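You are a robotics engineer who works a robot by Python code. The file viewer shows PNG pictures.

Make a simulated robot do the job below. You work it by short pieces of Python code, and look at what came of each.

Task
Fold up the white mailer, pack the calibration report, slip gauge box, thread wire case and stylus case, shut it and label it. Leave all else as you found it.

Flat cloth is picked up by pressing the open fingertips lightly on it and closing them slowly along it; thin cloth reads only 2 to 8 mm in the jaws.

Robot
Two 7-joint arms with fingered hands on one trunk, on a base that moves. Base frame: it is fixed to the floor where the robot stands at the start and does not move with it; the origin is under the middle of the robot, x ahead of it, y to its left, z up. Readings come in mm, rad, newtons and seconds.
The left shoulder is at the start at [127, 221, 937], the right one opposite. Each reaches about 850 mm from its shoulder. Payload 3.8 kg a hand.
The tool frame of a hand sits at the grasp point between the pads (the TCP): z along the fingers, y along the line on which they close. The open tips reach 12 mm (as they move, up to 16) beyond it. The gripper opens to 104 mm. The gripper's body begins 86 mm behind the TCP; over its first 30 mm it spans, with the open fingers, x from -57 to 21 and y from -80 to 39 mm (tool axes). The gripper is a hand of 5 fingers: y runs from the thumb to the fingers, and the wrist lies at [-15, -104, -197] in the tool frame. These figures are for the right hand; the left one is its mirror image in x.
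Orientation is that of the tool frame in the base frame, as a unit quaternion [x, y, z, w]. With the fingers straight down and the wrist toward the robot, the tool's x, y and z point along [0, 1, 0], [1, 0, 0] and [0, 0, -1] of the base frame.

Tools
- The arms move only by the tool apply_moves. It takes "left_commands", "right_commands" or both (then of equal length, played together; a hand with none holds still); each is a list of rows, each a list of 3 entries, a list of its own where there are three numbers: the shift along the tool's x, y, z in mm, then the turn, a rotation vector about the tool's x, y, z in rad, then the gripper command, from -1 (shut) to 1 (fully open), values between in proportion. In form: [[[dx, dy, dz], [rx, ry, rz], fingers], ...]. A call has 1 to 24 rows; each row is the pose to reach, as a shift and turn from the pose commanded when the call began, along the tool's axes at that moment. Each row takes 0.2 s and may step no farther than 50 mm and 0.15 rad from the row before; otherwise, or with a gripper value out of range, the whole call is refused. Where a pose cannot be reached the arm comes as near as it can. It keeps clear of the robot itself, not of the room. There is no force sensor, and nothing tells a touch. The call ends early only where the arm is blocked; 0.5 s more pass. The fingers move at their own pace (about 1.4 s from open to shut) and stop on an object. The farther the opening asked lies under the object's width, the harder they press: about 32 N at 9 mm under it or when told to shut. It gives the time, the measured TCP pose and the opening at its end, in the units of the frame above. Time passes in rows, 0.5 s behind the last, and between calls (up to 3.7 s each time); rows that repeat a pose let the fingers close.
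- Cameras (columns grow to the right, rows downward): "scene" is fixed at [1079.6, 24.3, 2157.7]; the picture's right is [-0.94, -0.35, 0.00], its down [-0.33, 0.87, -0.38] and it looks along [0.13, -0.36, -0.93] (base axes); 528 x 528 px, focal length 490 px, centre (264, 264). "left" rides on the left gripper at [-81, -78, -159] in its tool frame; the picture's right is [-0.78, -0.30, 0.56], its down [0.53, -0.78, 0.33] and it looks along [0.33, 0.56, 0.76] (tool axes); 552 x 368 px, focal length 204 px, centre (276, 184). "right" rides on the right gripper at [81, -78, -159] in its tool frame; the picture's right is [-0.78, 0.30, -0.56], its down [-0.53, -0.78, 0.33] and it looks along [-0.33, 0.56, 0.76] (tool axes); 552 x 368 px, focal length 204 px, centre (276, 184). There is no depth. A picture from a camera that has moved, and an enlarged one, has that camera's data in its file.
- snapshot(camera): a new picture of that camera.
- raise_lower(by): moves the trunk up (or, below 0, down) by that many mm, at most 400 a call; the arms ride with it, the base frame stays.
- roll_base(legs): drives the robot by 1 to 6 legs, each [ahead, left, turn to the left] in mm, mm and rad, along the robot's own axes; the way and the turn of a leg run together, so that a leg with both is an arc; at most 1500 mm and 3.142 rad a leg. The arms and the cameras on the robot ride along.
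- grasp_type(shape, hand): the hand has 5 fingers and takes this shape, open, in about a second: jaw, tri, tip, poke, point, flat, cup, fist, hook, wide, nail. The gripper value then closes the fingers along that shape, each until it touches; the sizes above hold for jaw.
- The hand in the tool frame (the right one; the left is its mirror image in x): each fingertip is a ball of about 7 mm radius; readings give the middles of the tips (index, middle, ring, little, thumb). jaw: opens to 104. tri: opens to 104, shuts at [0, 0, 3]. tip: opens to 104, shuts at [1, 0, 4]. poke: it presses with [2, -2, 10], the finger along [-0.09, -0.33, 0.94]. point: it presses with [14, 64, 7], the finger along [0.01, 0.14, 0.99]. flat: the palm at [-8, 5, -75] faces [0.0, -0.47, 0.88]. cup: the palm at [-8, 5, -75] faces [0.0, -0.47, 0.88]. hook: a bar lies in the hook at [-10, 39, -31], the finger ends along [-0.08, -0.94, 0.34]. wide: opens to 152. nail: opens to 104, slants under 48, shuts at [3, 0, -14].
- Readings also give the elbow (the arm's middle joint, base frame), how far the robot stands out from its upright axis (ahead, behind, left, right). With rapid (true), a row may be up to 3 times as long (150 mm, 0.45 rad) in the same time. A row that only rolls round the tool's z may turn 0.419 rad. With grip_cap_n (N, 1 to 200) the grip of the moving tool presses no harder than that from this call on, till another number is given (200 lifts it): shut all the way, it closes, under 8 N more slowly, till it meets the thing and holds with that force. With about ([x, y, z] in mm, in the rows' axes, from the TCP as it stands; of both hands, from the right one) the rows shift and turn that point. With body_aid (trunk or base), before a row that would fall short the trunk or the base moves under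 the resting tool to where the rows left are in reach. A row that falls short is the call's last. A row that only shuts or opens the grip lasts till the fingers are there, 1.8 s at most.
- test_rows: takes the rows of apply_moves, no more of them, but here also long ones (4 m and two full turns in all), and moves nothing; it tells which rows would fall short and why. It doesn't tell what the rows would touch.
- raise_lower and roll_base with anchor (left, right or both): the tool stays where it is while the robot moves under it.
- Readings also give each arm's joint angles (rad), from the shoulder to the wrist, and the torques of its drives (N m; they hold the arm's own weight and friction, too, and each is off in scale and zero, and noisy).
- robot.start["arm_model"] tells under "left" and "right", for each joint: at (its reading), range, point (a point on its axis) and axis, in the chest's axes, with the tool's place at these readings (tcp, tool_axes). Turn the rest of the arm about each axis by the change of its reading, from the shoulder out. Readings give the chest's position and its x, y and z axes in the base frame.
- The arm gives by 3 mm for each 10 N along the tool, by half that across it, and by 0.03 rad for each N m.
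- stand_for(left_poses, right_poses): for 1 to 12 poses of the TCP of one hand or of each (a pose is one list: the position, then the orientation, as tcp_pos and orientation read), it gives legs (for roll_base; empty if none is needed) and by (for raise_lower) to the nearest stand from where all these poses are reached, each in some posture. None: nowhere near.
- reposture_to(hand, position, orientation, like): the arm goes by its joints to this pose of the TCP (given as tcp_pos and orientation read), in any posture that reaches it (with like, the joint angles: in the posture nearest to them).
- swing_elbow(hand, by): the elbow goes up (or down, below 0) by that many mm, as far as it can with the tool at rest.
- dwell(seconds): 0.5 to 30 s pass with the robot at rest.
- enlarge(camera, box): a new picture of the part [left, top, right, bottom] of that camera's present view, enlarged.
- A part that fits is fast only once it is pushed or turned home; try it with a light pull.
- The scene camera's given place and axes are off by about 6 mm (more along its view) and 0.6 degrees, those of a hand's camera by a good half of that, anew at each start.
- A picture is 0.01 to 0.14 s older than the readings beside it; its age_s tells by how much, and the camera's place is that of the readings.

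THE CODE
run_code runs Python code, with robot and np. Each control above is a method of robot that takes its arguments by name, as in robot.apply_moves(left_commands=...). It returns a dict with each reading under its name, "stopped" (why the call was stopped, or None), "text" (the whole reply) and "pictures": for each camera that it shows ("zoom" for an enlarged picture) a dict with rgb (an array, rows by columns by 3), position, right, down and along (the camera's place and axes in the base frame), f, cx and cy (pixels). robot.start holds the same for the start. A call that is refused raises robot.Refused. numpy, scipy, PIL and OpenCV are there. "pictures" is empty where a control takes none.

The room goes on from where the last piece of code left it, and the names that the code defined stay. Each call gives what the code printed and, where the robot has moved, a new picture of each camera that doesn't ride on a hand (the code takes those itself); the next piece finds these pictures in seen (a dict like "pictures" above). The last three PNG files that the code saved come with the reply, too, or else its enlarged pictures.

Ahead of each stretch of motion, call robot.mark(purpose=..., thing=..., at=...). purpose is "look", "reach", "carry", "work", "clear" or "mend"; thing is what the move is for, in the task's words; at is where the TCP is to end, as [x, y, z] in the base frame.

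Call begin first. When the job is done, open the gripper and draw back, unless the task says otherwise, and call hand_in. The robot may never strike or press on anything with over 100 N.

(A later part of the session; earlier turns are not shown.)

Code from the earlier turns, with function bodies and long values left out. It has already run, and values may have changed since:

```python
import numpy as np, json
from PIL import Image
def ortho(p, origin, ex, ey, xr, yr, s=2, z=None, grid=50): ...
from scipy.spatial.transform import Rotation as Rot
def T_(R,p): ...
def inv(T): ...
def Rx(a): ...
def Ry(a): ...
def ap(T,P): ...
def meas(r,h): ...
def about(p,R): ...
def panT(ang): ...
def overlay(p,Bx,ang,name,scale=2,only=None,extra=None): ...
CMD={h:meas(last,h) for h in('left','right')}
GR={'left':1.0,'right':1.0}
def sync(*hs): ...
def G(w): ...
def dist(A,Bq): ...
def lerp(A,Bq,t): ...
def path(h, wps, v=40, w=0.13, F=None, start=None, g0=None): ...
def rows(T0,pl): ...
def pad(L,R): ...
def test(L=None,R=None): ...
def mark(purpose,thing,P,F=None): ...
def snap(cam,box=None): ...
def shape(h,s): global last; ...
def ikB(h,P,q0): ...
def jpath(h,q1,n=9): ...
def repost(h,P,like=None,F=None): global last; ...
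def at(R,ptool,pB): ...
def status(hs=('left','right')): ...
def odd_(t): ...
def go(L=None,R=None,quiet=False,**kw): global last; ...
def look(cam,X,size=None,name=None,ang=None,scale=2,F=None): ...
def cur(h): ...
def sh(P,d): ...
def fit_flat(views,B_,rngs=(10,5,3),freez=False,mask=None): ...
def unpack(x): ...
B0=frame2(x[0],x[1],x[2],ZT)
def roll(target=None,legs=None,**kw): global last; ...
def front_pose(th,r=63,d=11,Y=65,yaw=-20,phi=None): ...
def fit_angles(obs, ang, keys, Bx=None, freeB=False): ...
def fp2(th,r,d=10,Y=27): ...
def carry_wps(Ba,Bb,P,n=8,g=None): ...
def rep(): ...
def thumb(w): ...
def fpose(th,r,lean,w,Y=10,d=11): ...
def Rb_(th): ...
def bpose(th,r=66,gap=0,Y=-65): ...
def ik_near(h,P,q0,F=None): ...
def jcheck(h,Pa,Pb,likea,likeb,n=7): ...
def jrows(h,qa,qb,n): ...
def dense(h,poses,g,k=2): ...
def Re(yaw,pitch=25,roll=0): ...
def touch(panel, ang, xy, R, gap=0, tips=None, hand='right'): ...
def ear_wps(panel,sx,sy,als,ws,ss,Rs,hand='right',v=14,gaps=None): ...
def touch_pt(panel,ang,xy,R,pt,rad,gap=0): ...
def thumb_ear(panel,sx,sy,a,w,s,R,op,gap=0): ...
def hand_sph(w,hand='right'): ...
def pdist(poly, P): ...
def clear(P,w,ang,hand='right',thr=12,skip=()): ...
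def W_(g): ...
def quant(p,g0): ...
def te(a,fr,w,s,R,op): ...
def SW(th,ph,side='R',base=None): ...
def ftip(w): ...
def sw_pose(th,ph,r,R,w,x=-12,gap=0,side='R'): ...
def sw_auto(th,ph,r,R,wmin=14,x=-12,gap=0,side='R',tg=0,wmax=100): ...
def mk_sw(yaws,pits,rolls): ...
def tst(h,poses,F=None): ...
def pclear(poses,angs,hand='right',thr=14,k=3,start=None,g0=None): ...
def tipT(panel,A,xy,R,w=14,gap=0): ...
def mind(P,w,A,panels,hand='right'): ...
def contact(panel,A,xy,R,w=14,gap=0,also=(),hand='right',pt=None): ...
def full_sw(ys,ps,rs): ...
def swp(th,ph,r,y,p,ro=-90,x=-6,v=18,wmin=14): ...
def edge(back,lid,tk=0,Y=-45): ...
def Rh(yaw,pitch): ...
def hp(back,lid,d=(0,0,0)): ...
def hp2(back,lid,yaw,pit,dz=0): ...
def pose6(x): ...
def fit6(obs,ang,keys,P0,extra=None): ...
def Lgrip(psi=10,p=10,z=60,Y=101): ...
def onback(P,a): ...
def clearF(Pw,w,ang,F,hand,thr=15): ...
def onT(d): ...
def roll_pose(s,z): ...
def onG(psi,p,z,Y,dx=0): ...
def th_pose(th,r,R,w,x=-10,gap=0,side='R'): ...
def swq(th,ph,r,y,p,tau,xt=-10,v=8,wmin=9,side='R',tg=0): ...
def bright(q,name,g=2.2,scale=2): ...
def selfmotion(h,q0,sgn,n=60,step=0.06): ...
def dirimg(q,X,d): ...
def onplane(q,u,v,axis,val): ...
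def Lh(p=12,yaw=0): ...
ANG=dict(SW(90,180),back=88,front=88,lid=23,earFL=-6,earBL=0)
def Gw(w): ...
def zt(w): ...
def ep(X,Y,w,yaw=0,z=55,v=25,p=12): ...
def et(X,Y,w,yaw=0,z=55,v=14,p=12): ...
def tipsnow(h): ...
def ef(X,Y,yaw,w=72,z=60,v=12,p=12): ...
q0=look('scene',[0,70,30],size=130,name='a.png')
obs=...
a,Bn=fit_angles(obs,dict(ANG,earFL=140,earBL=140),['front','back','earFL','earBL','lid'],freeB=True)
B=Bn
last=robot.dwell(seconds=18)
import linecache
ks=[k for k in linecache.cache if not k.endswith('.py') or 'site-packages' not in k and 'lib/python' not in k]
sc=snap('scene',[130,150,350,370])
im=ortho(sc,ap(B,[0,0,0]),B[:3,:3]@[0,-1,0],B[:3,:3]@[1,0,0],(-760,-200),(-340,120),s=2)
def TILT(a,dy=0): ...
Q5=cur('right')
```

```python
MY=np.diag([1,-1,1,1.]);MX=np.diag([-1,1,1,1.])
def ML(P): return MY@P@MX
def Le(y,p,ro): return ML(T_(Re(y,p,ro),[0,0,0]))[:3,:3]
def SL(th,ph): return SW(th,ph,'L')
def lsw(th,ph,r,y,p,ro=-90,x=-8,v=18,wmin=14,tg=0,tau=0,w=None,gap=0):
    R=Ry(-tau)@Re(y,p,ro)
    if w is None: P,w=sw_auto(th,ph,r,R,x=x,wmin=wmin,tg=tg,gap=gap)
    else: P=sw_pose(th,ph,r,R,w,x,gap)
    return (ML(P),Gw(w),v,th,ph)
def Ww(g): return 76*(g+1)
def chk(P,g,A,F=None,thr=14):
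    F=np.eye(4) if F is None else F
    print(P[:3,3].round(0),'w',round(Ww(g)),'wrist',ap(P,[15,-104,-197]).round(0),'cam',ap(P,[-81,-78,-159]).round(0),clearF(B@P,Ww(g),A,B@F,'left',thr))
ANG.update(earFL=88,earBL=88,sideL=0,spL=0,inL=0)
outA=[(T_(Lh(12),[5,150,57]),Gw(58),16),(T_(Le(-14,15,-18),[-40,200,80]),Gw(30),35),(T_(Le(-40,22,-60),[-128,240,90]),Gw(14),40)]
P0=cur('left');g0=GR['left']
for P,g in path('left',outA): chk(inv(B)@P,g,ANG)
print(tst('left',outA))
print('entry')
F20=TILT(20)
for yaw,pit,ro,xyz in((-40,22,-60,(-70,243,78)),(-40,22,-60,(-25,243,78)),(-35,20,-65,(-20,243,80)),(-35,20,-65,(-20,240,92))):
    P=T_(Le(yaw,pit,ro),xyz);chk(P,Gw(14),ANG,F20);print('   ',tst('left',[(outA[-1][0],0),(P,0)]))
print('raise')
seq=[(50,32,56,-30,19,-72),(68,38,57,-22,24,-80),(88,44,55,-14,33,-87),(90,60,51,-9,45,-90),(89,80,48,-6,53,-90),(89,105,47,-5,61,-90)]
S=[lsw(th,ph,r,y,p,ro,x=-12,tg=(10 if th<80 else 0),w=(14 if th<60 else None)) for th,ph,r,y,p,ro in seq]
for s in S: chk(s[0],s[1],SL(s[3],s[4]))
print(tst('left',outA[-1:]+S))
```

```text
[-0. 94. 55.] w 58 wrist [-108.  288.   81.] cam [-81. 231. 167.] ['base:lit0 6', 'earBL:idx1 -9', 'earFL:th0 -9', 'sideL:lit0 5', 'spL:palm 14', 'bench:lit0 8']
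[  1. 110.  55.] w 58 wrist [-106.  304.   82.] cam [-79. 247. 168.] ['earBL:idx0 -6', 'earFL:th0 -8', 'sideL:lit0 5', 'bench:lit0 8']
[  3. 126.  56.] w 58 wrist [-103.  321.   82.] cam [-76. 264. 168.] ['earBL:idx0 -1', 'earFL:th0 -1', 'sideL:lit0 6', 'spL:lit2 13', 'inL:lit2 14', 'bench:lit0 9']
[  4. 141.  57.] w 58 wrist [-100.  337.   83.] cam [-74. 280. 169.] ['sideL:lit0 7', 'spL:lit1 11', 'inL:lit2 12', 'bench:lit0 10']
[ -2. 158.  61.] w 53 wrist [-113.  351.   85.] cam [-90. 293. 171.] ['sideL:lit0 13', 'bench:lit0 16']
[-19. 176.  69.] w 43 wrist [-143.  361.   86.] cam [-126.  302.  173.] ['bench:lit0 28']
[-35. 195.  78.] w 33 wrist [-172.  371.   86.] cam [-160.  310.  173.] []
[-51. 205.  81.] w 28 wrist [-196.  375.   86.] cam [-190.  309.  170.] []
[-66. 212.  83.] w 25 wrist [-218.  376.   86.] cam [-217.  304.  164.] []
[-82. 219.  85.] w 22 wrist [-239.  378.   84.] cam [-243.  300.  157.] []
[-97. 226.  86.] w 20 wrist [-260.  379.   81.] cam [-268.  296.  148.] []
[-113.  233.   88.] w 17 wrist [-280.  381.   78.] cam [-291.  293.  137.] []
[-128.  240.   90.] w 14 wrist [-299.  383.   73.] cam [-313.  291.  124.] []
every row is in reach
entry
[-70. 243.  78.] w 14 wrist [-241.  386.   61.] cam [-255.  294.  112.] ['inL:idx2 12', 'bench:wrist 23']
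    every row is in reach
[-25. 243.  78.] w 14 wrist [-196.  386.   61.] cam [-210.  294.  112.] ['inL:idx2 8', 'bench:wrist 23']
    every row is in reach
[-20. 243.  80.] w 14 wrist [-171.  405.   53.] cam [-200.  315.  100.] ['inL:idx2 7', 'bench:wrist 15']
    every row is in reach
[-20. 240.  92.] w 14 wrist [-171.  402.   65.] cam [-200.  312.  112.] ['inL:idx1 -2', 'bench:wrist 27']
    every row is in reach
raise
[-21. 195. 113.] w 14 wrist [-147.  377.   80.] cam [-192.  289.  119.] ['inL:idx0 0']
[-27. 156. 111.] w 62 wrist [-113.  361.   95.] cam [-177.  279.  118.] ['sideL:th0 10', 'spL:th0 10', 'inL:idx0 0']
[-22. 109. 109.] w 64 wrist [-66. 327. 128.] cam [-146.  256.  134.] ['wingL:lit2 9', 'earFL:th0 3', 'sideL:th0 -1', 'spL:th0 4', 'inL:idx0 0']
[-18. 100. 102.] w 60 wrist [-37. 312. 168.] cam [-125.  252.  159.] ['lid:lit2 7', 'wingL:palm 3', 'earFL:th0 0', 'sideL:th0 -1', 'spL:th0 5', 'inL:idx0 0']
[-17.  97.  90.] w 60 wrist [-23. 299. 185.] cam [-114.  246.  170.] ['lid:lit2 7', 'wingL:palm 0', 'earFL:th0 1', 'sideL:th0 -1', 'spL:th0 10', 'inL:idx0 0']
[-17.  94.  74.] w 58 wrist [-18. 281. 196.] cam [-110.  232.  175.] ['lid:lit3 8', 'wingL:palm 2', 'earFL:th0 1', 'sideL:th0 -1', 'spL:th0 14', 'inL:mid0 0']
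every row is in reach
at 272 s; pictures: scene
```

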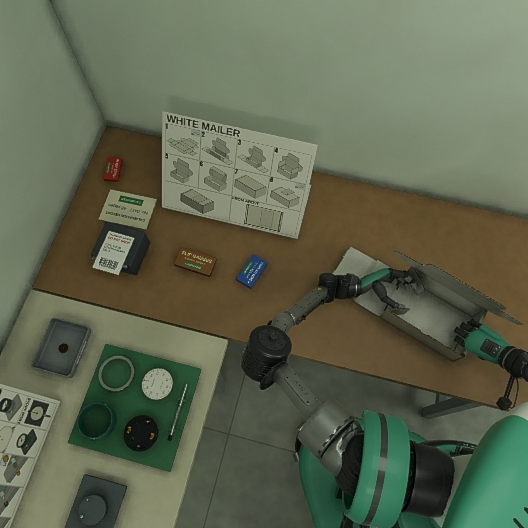

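```python
def quantw(p,g0,thr=0.045):
    out=[];g=g0
    for P,gg in p:
        if abs(gg-g)>=thr: g=gg
        out.append((P,g))
    return out
outA=[(T_(Lh(12),[3,150,58]),Gw(58),18),(T_(Le(-14,15,-18),[-40,200,80]),Gw(30),35),(T_(Le(-40,22,-60),[-122,243,82]),Gw(14),40)]
p=quantw(path('left',outA),GR['left'])
mark('reach','mailer: left side wall',outA[-1][0])
go(p)
q0=look('scene',[0,90,30],size=150,name='a.png',ang=ANG)
q1=look('right',[-60,110,50],size=120,name='b.png')
Lv=snap('left');overlay(Lv,B,ANG,'c.png')
```

```text
left tcpB [-122.96  243.19   83.1 ] lag [-0.96  0.19  1.1 ] rot [3.86 0.27 0.87] w 12.8 q [0.91, 1.42, -1.58, 1.52, 0.63, 1.18, 1.07] elb [-516.75  307.69  293.6 ]
   tipsB [[-116.9, 237.1, 95.5], [-105.9, 248.1, 86.8], [-98.4, 263.0, 82.6], [-97.3, 283.4, 80.2], [-129.3, 240.4, 71.2]] 
   tipsT [[-6.7, 13.1, 3.3], [11.0, 13.4, 5.3], [0.1, -13.5, 2.7]] tau [8.09, 8.34, 7.03, -0.83, 0.52, 0.54, 0.01]
at 275 s; pictures: scene, a.png, b.png, c.png
```

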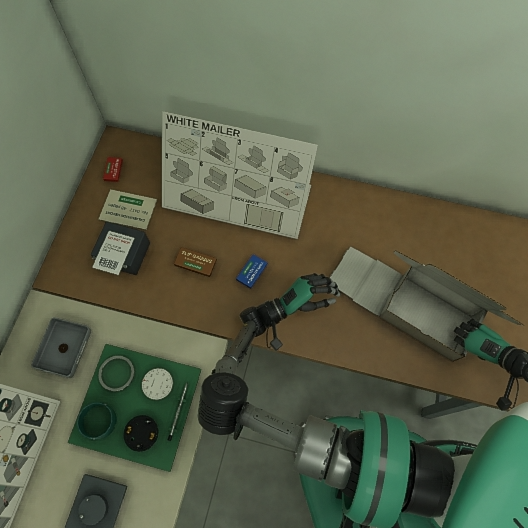

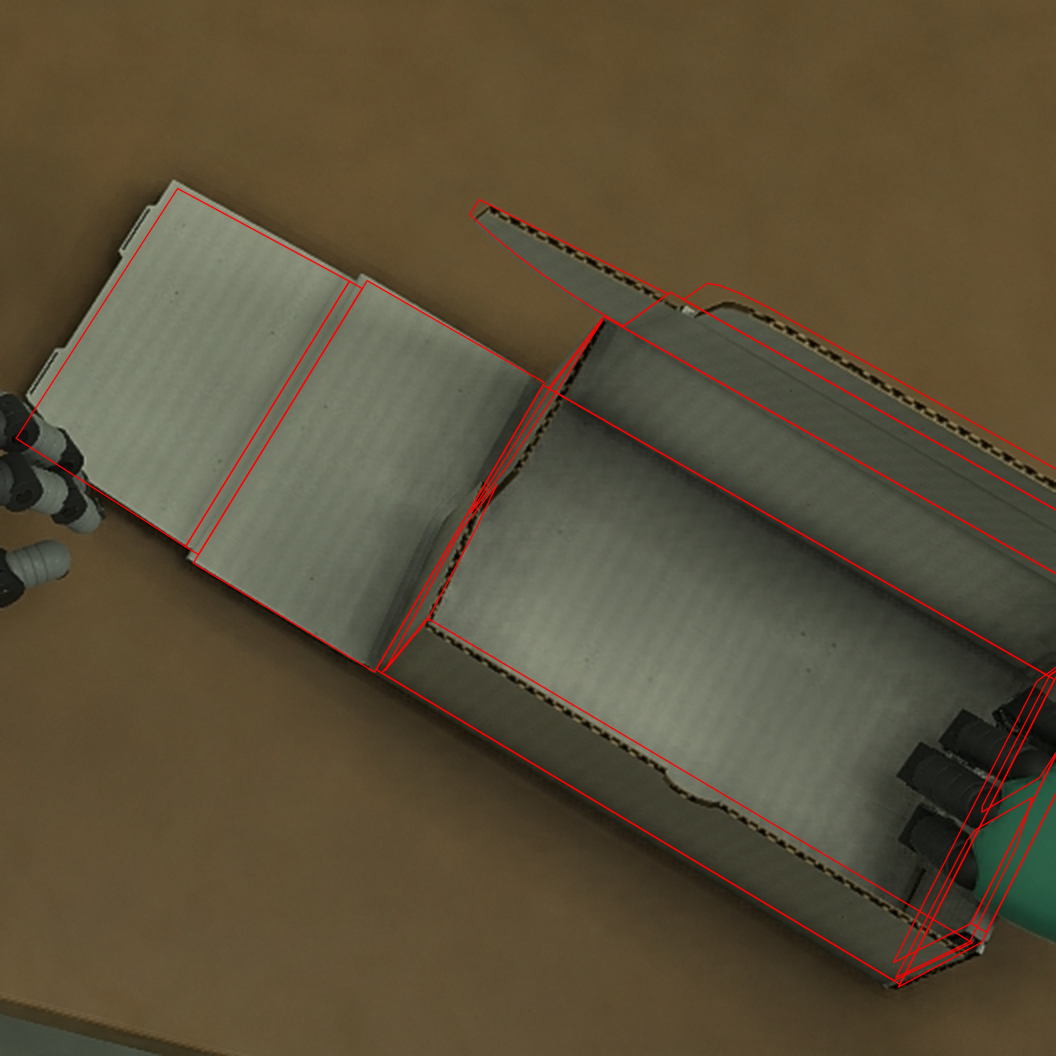

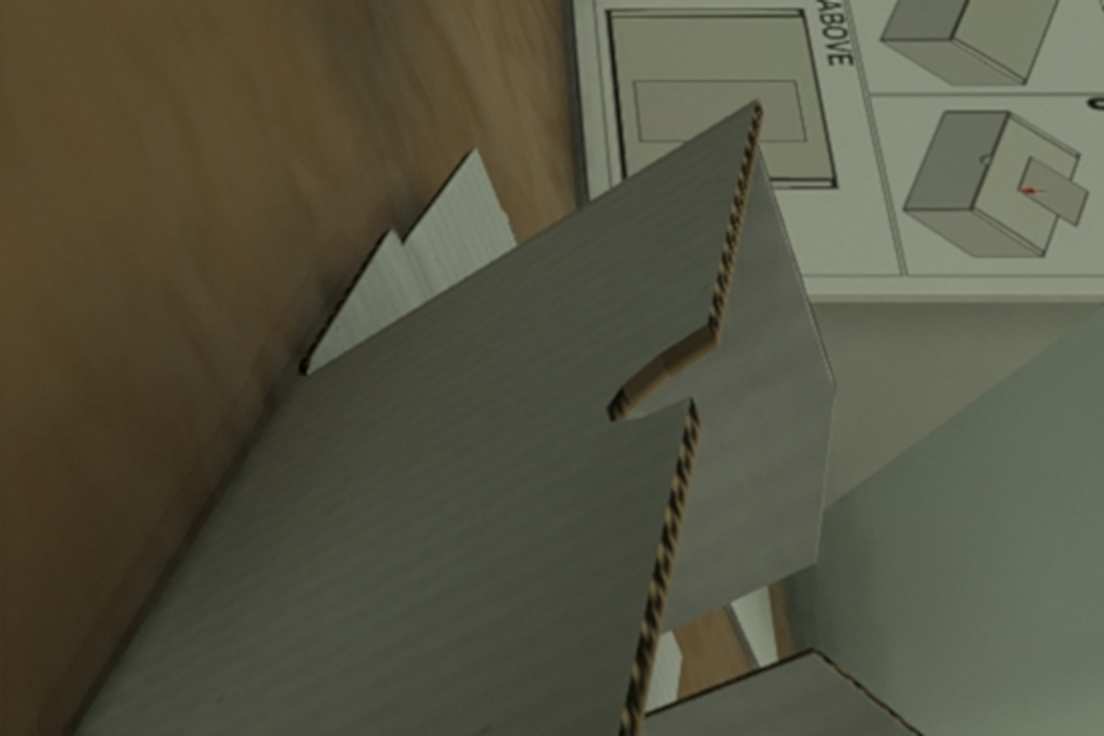

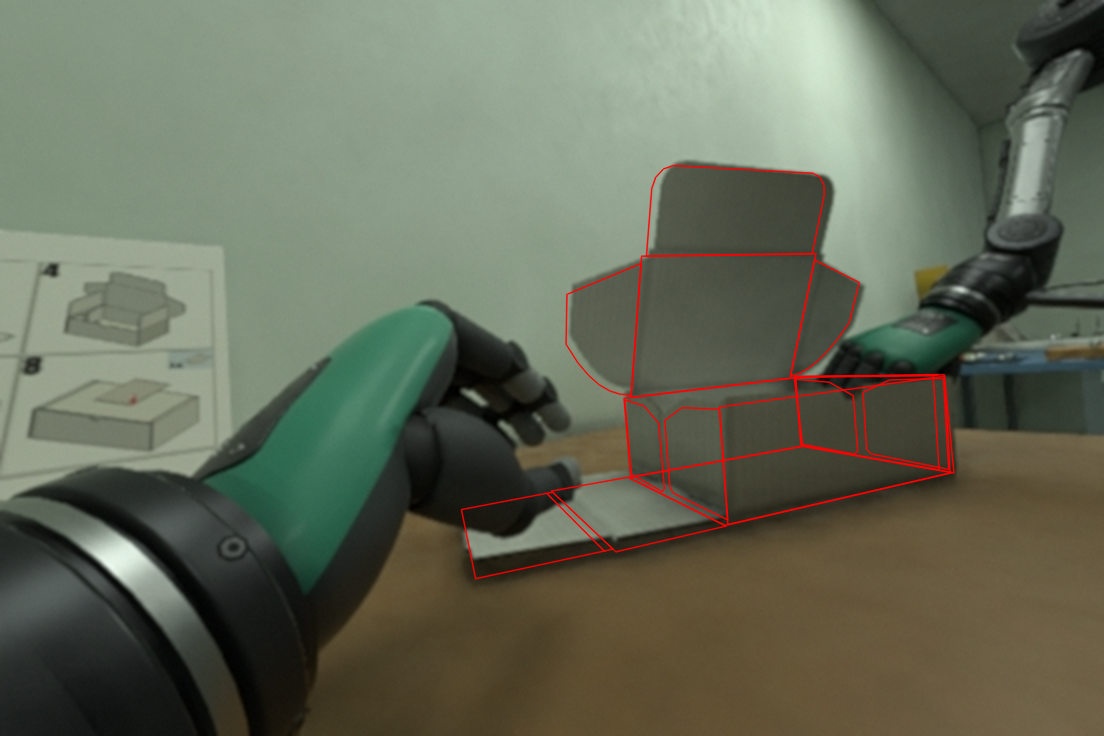

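```python
ANG.update(earFL=90,earBL=94,lid=21)
pR=path('right',[(TILT(a)@Q5,-1,30) for a in(5,10,15,20)],w=0.07)
mark('work','mailer: tip it to get under the left side wall',TILT(20)@Q5)
go(None,pR)
Lv=snap('left');overlay(Lv,B@TILT(20),ANG,'c.png')
q0=look('scene',[0,70,60],size=170);overlay(q0,B@TILT(20),ANG,'a.png')
```

```text
right tcpB [  -9.68 -114.42   16.1 ] lag [-1.2   0.32  5.61] rot [ 6.26  5.95 -0.12] w 9.9 q [-1.16, 2.39, 0.39, 2.15, 1.96, 0.71, -0.9] elb [ -43.15 -493.39  393.4 ]
   tipsB [[-14.0, -101.2, 17.6], [0.7, -103.7, 24.0], [14.6, -108.3, 31.4], [22.9, -115.7, 48.5], [-9.4, -119.6, 12.0]] 
   tipsT [[5.0, 12.6, 3.6], [-11.2, 12.3, 3.1], [0.7, -6.5, 0.8]] tau [7.35, 2.49, 2.48, 0.46, 0.16, -0.26, -0.29]
at 276 s; pictures: scene, c.png, a.png
```

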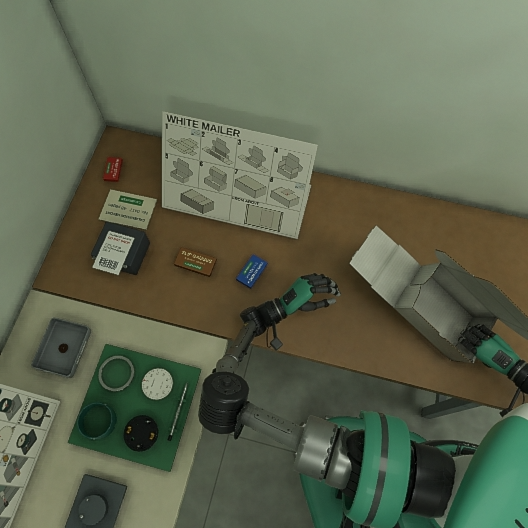

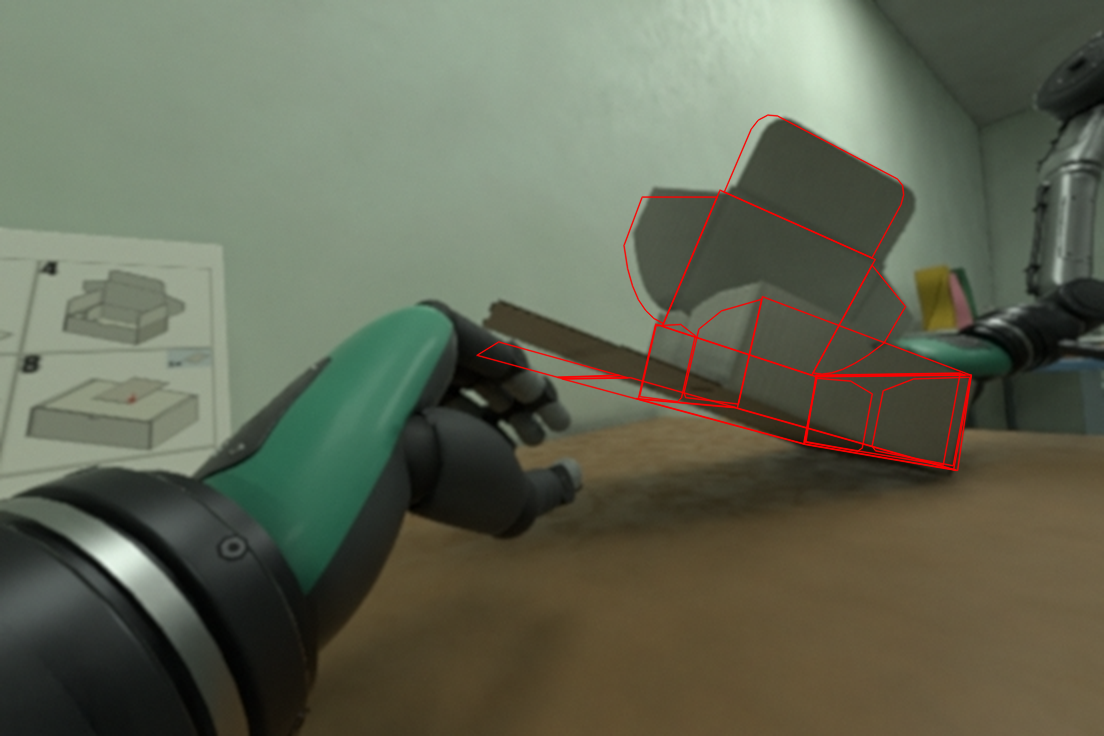

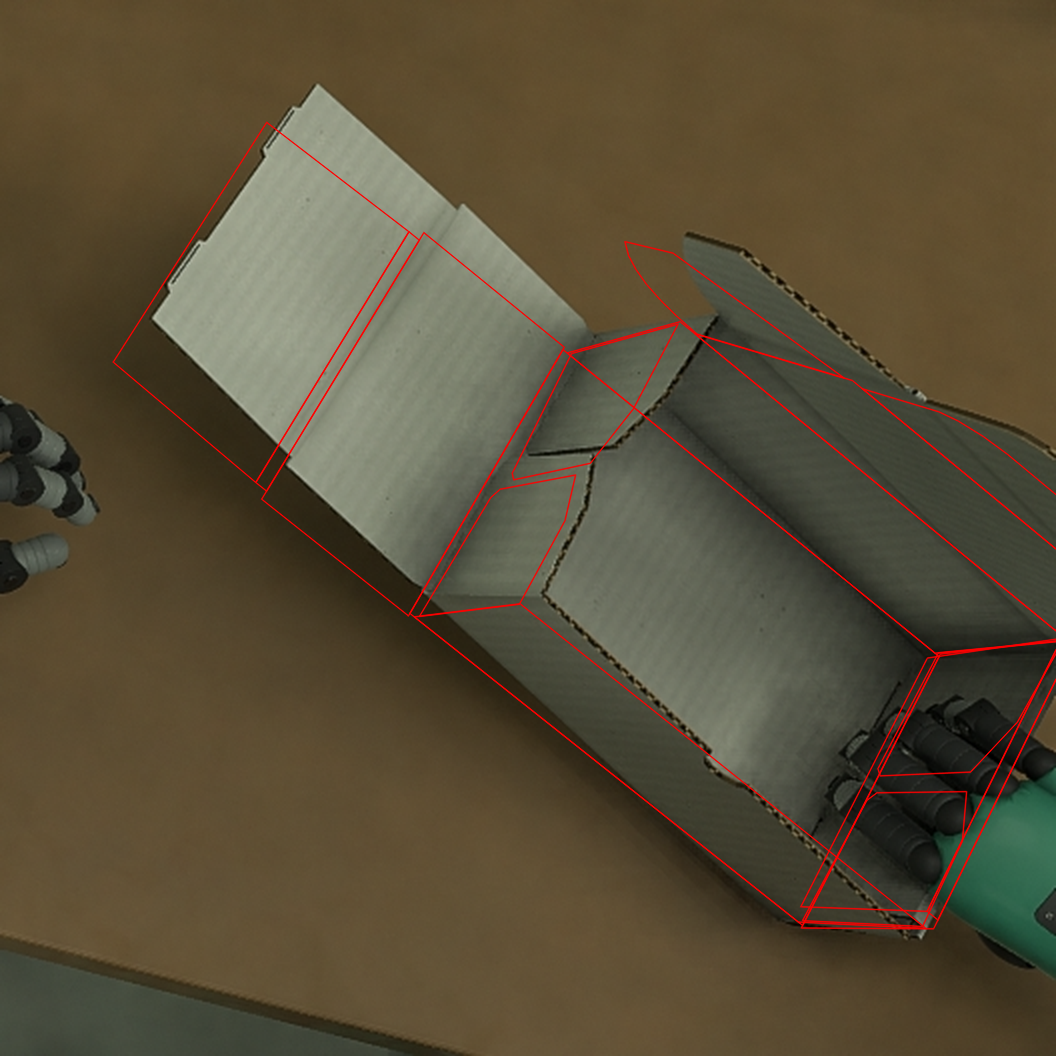

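```python
m=-1.5
obs=[(q0,'inL',(66.5,281),318,85),(q0,'inL',(-66.5,281),153,319),(q0,'sideL',(73.3,195),464,205),(q0,'sideL',(-73.3,195),287,465),(q0,'front',(-153,110,m),545,595),(q0,'back',(153,110,m),716,316),
(q0,'front',(-153,-110.5,m),915,937),(q0,'lid',(293,102.5,m),918,396),(q0,'earBL',(135.5,177.5,m),615,447),
(Lv,'inL',(-66.5,281),497,301),(Lv,'inL',(66.5,281,-3),484,323),(Lv,'front',(-153,110,m),762,283),(Lv,'wingL',(261,174,m),653,188),(Lv,'front',(-72,-110.5,-3),954,469)]
a,B6=fit6(obs,ANG,['front','back','lid','sideL'],B@TILT(24))
M=inv(B)@B6;print(M[:3,3],np.degrees(Rot.from_matrix(M[:3,:3]).as_euler('xyz')),ap(M,[[-73,-114.5,0],[73,-114.5,0]]))
overlay(Lv,B6,a,'c.png');overlay(q0,B6,a,'a.png')
Rv=snap('right');bright(Rv,'b.png',1.6)
```

```text
{'front': 88.6, 'back': 91.4, 'lid': 19.8, 'sideL': 1.4} res [1.29 0.46 0.59 0.89 0.65 2.07 0.37 3.98 1.55 3.   3.41 1.08 3.01 3.06]
[ 2.54 -6.05 46.55] [24.05 -0.51 -2.52] [[ -74.56 -107.32   -0.76]
 [  71.29 -113.74    0.54]]
at 276 s; pictures: c.png, a.png, b.png
```

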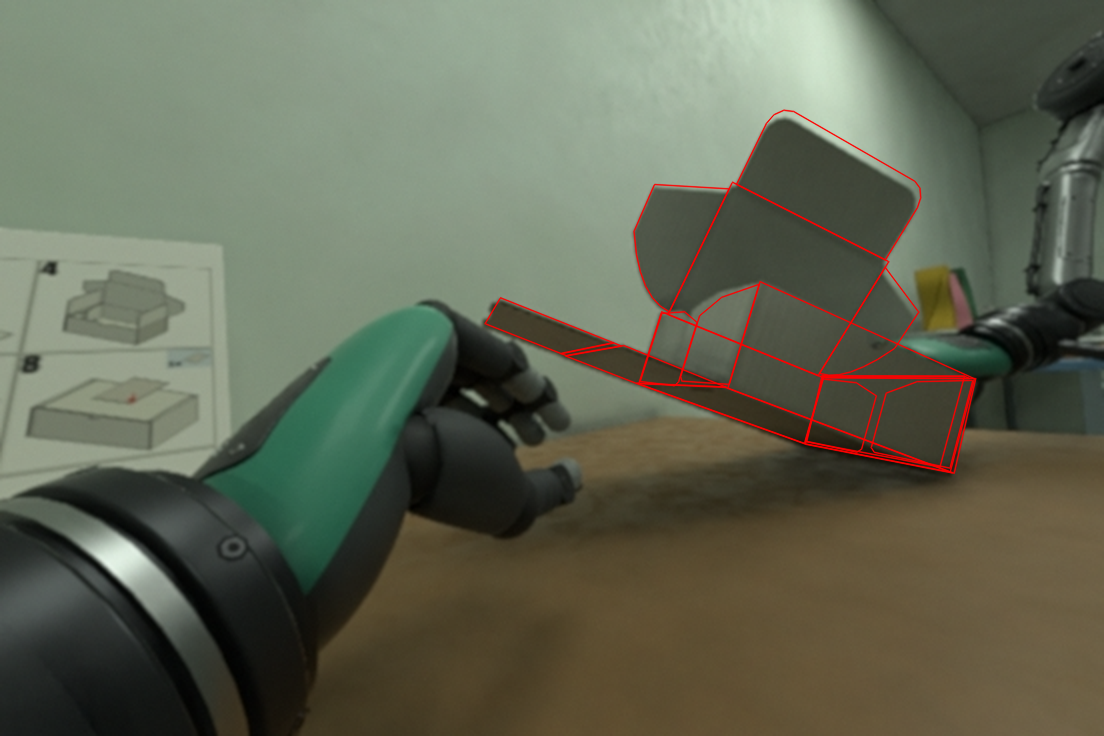

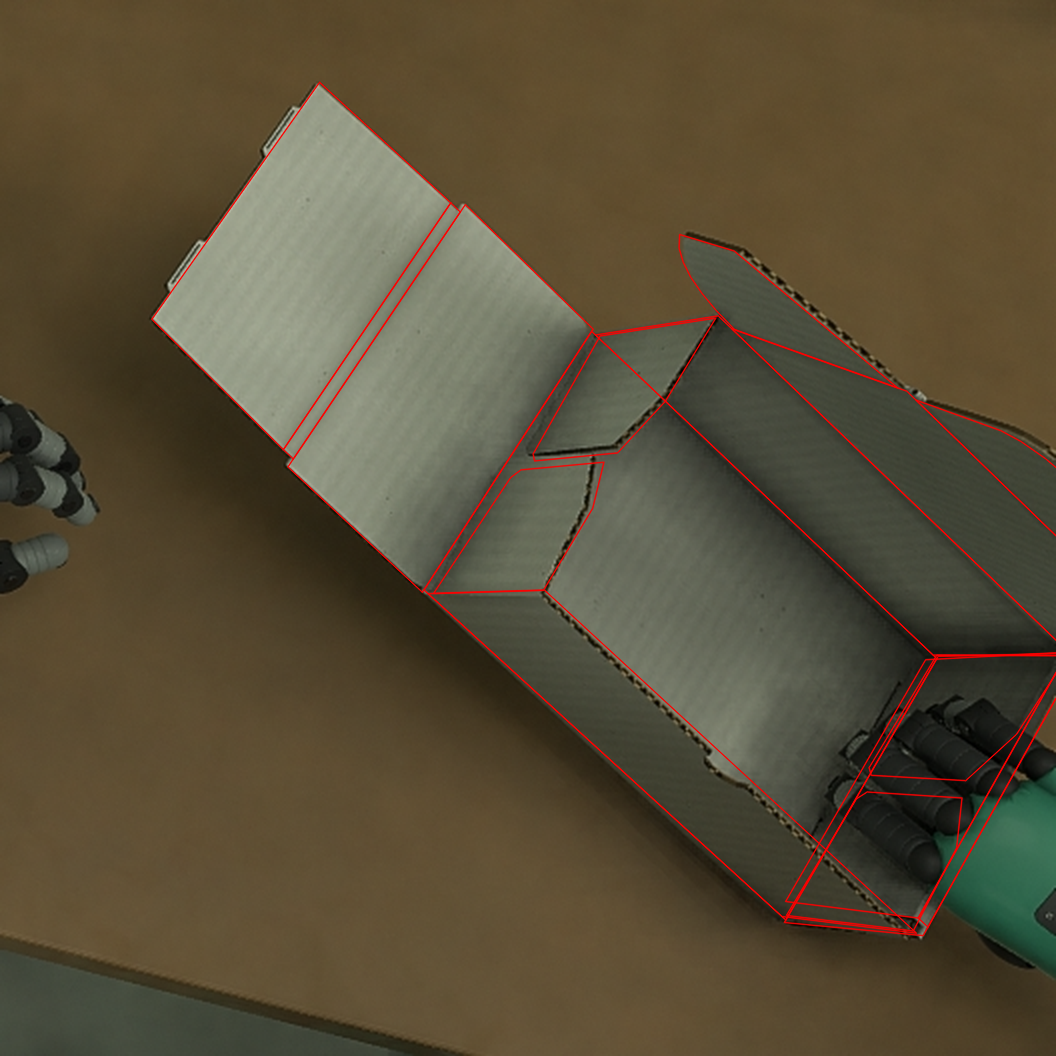

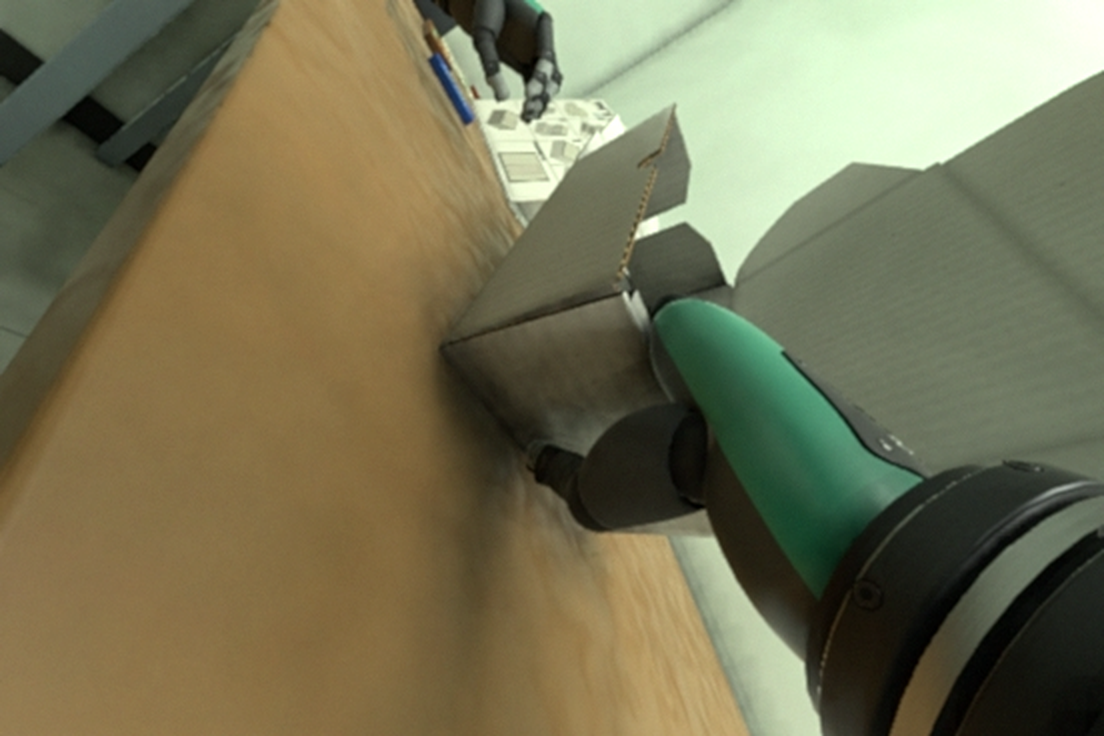

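```python
Bold=B.copy()
ent=(T_(Le(-36,21,-66),[-16,224,92]),Gw(14),28)
pe=path('left',[ent])
for P,g in pe: chk(inv(B)@P,g,a,F=inv(B)@B6)
S0=lsw(50,32,56,-30,19,-72,x=-8,w=14)
pl2=path('left',[(S0[0],S0[1],5)],start=pe[-1][0],g0=Gw(14));n=len(pl2)
pr=[(CMD['right'],-1.0)]*(len(pe)-1)+[(B@TILT(20-23*t)@Q5,-1.0) for t in np.linspace(0,1,n+1)[1:]]
pL=pe+pl2;print(len(pe),n)
test(pL,pr)
```

```text
[-96. 238.  84.] w 14 wrist [-262.  386.   66.] cam [-280.  293.  116.] ['bench:wrist 28']
[-69. 234.  87.] w 14 wrist [-231.  386.   66.] cam [-252.  293.  115.] ['bench:wrist 28']
[-43. 229.  90.] w 14 wrist [-200.  386.   67.] cam [-225.  293.  114.] ['bench:wrist 29']
[-16. 224.  92.] w 14 wrist [-169.  385.   68.] cam [-197.  293.  113.] ['bench:wrist 30']
4 8
12 rows: every row is in reach
left fingertips at the last pose, as now bent (base frame): [[963.0, -516.0, 977.0], [969.0, -531.0, 973.0], [979.0, -545.0, 970.0], [995.0, -556.0, 970.0], [972.0, -510.0, 950.0]]
right fingertips at the last pose, as now bent (base frame): [[684.0, -456.0, 857.0], [682.0, -470.0, 863.0], [678.0, -483.0, 873.0], [676.0, -492.0, 891.0], [666.0, -456.0, 858.0]]
at 276 s; pictures: scene
```

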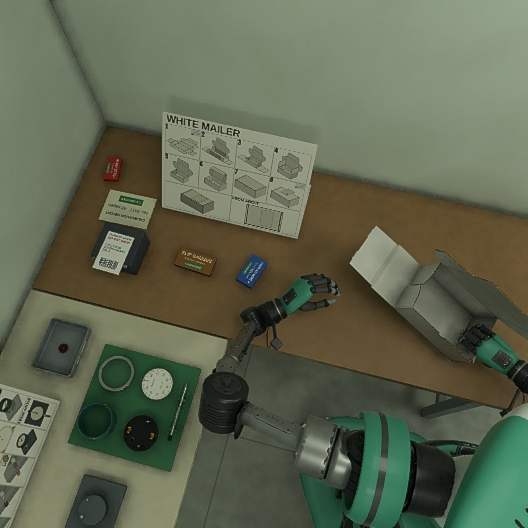

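```python
mark('work','mailer: raise the left side wall',S0[0])
go(pL,pr)
A=SL(50,32)
Lv=snap('left');overlay(Lv,B,A,'c.png')
q0=look('scene',[0,60,60],size=160);overlay(q0,B,A,'a.png')
Rv=snap('right');overlay(Rv,B,A,'b.png')
```

```text
left tcpB [-18.9  195.66 113.3 ] lag [-1.78  0.46 -0.15] rot [ 0.77  1.   -4.14] w 13.7 q [1.12, 1.04, -1.59, 1.18, 0.45, 1.31, 1.18] elb [-408.92  297.44  254.8 ]
   tipsB [[-15.3, 188.1, 125.2], [-2.2, 195.9, 120.4], [9.3, 208.5, 119.0], [15.8, 228.1, 118.6], [-24.9, 194.8, 98.3]] 
   tipsT [[-4.9, 13.1, 4.0], [11.0, 13.4, 5.3], [-0.7, -15.9, 2.8]] tau [13.05, 4.36, 7.61, -0.42, 0.88, 0.51, 0.01]
right tcpB [  -6.51 -107.89   19.4 ] lag [1.96 2.74 9.65] rot [26.02 -7.43 -7.85] w 9.4 q [-0.98, 2.56, 0.48, 2.22, 2.85, 0.45, -1.53] elb [ -41.47 -448.48  442.4 ]
   tipsB [[-16.4, -95.1, 13.9], [4.1, -97.5, 23.3], [15.8, -99.6, 33.9], [25.8, -97.2, 50.3], [-10.0, -113.6, 16.3]] 
   tipsT [[11.0, 12.7, 3.0], [-11.5, 9.9, 2.4], [4.6, -5.8, 0.5]] tau [2.81, 3.1, -1.81, 2.68, 0.71, -2.01, -0.1]
at 280 s; pictures: scene, c.png, a.png, b.png
```

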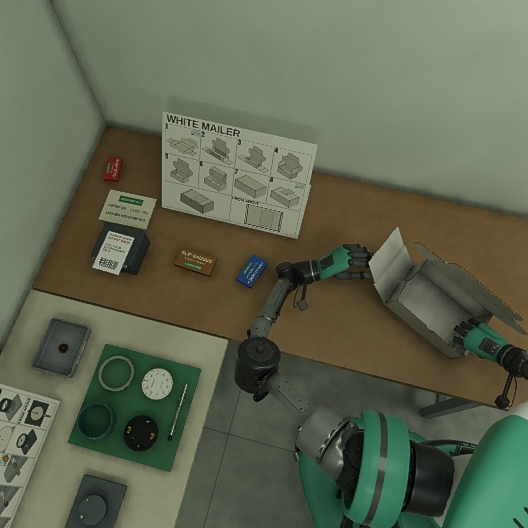

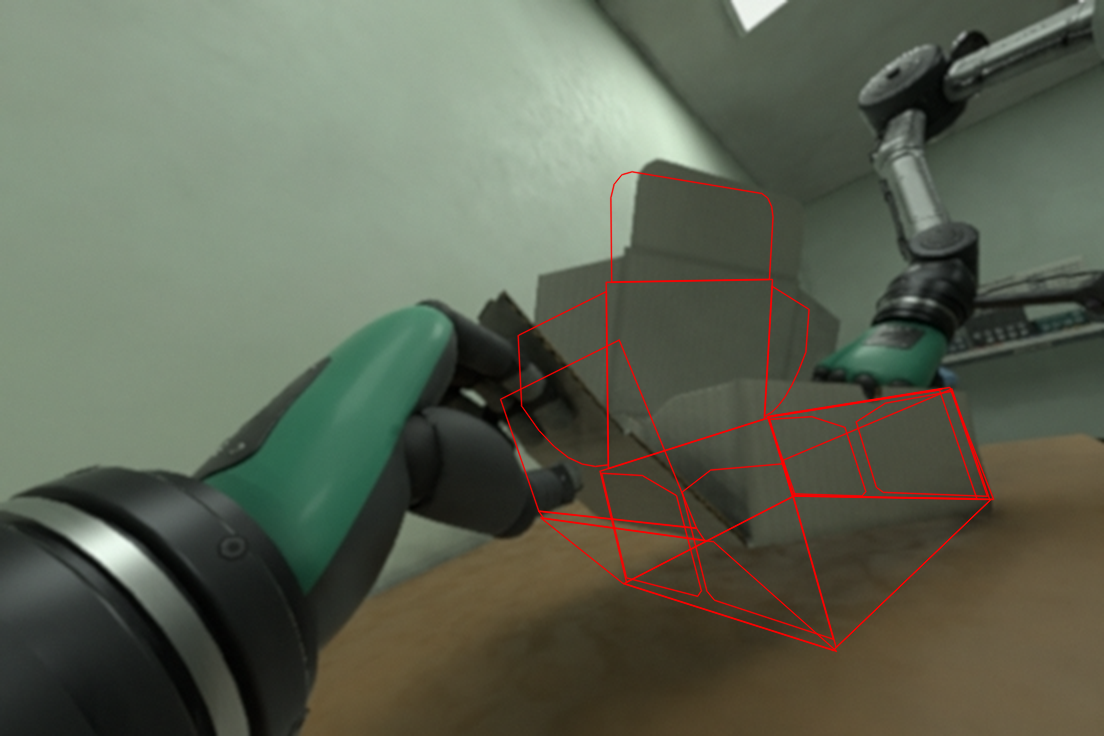

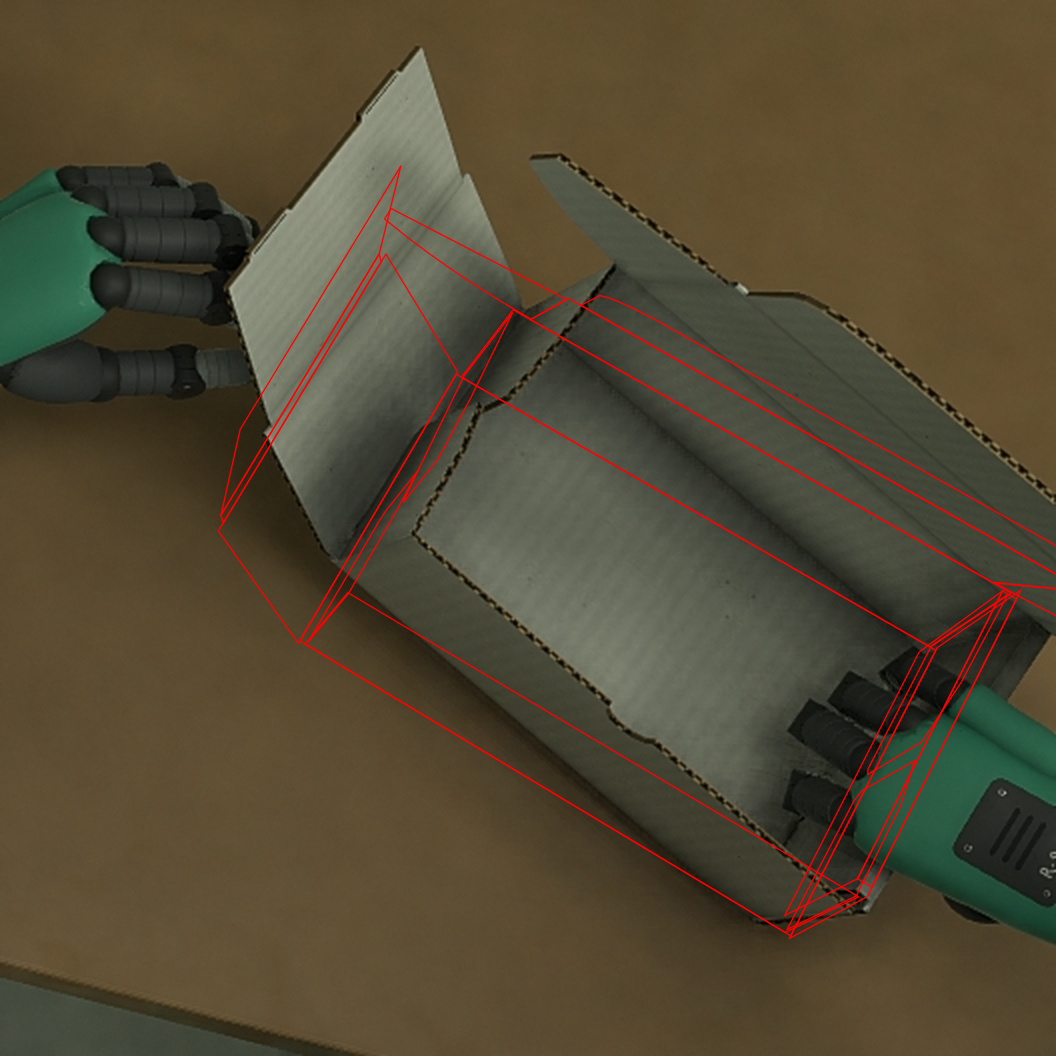

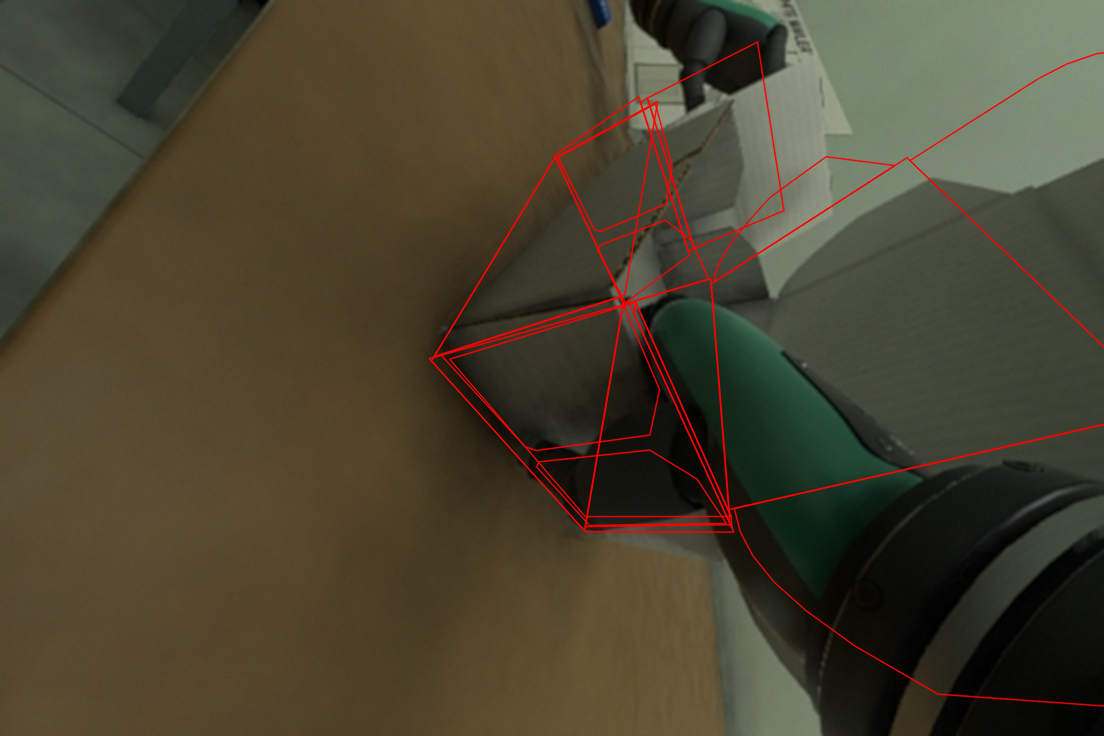

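```python
obs=[(q0,'inL',(66.5,281),421,47),(q0,'inL',(-66.5,281),230,288),(q0,'sideL',(73.3,195),469,175),(q0,'sideL',(-73.3,195),266,432),(q0,'front',(-153,110,m),416,535),(q0,'back',(153,110,m),614,266),
(q0,'front',(-153,-110.5,m),862,908),(q0,'lid',(293,102.5,m),739,288),(q0,'sideL',(-73.3,113,m),333,558),(q0,'front',(-72,-110.5,-3),752,920),
(Lv,'inL',(-66.5,281),505,291),(Lv,'front',(-153,110,m),735,381),(Lv,'wingL',(261,174,m),539,276),(Lv,'front',(-72,-110.5,-3),993,507),(Lv,'sideL',(-73.3,113,m),749,545),(Lv,'sideL',(-73.3,195,m),629,429),
(Rv,'front',(-72,-110.5,-3),442,330),(Rv,'front',(-153,110,m),733,101),(Rv,'inL',(-66.5,281),815,55)]
a,B6=fit6(obs,SL(30,10),['front','back','lid','sideL','inL'],B@TILT(12))
M=inv(B)@B6;print(M[:3,3],np.degrees(Rot.from_matrix(M[:3,:3]).as_euler('xyz')),ap(M,[[-73,-114.5,0],[73,-114.5,0],[-73,113,0],[73,113,0]]))
overlay(Lv,B6,a,'c.png');overlay(q0,B6,a,'a.png');overlay(Rv,B6,a,'b.png')
print('left tips on inner',ap(inv(B6@panT(a)['inL'])@meas(last,'left'),last['left_fingertips']))
print('right tips in box',ap(inv(B6)@meas(last,'right'),last['right_fingertips']),(inv(B6)@meas(last,'right'))[:3,:3])
```

```text
{'front': 87.3, 'back': 93.3, 'lid': 18.3, 'sideL': 41.5, 'inL': 2.7} res [1.17 0.52 0.35 1.68 0.75 0.72 0.89 1.89 1.6  0.74 1.25 1.86 0.73 1.04 0.56 1.54 0.65 0.9  0.32]
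[10.39  3.26 20.75] [11.73  0.67 -5.55] [[ -73.38 -101.23   -1.67]
 [  71.92 -115.36   -3.39]
 [ -51.29  120.42   44.58]
 [  94.02  106.29   42.86]]
left tips on inner [[-44.66 216.79 -13.22]
 [-32.36 217.09 -23.38]
 [-22.12 222.57 -35.98]
 [-17.52 232.09 -53.7 ]
 [-54.52 195.95 -31.34]]
right tips in box [[ -17.07  -99.85   13.51]
 [   3.44  -98.23   23.07]
 [  15.21  -97.04   33.74]
 [  24.68  -90.34   49.25]
 [  -8.93 -116.78   19.56]] [[-0.9  -0.18  0.4 ]
 [-0.19  0.98  0.01]
 [-0.39 -0.07 -0.92]]
at 280 s; pictures: c.png, a.png, b.png
```

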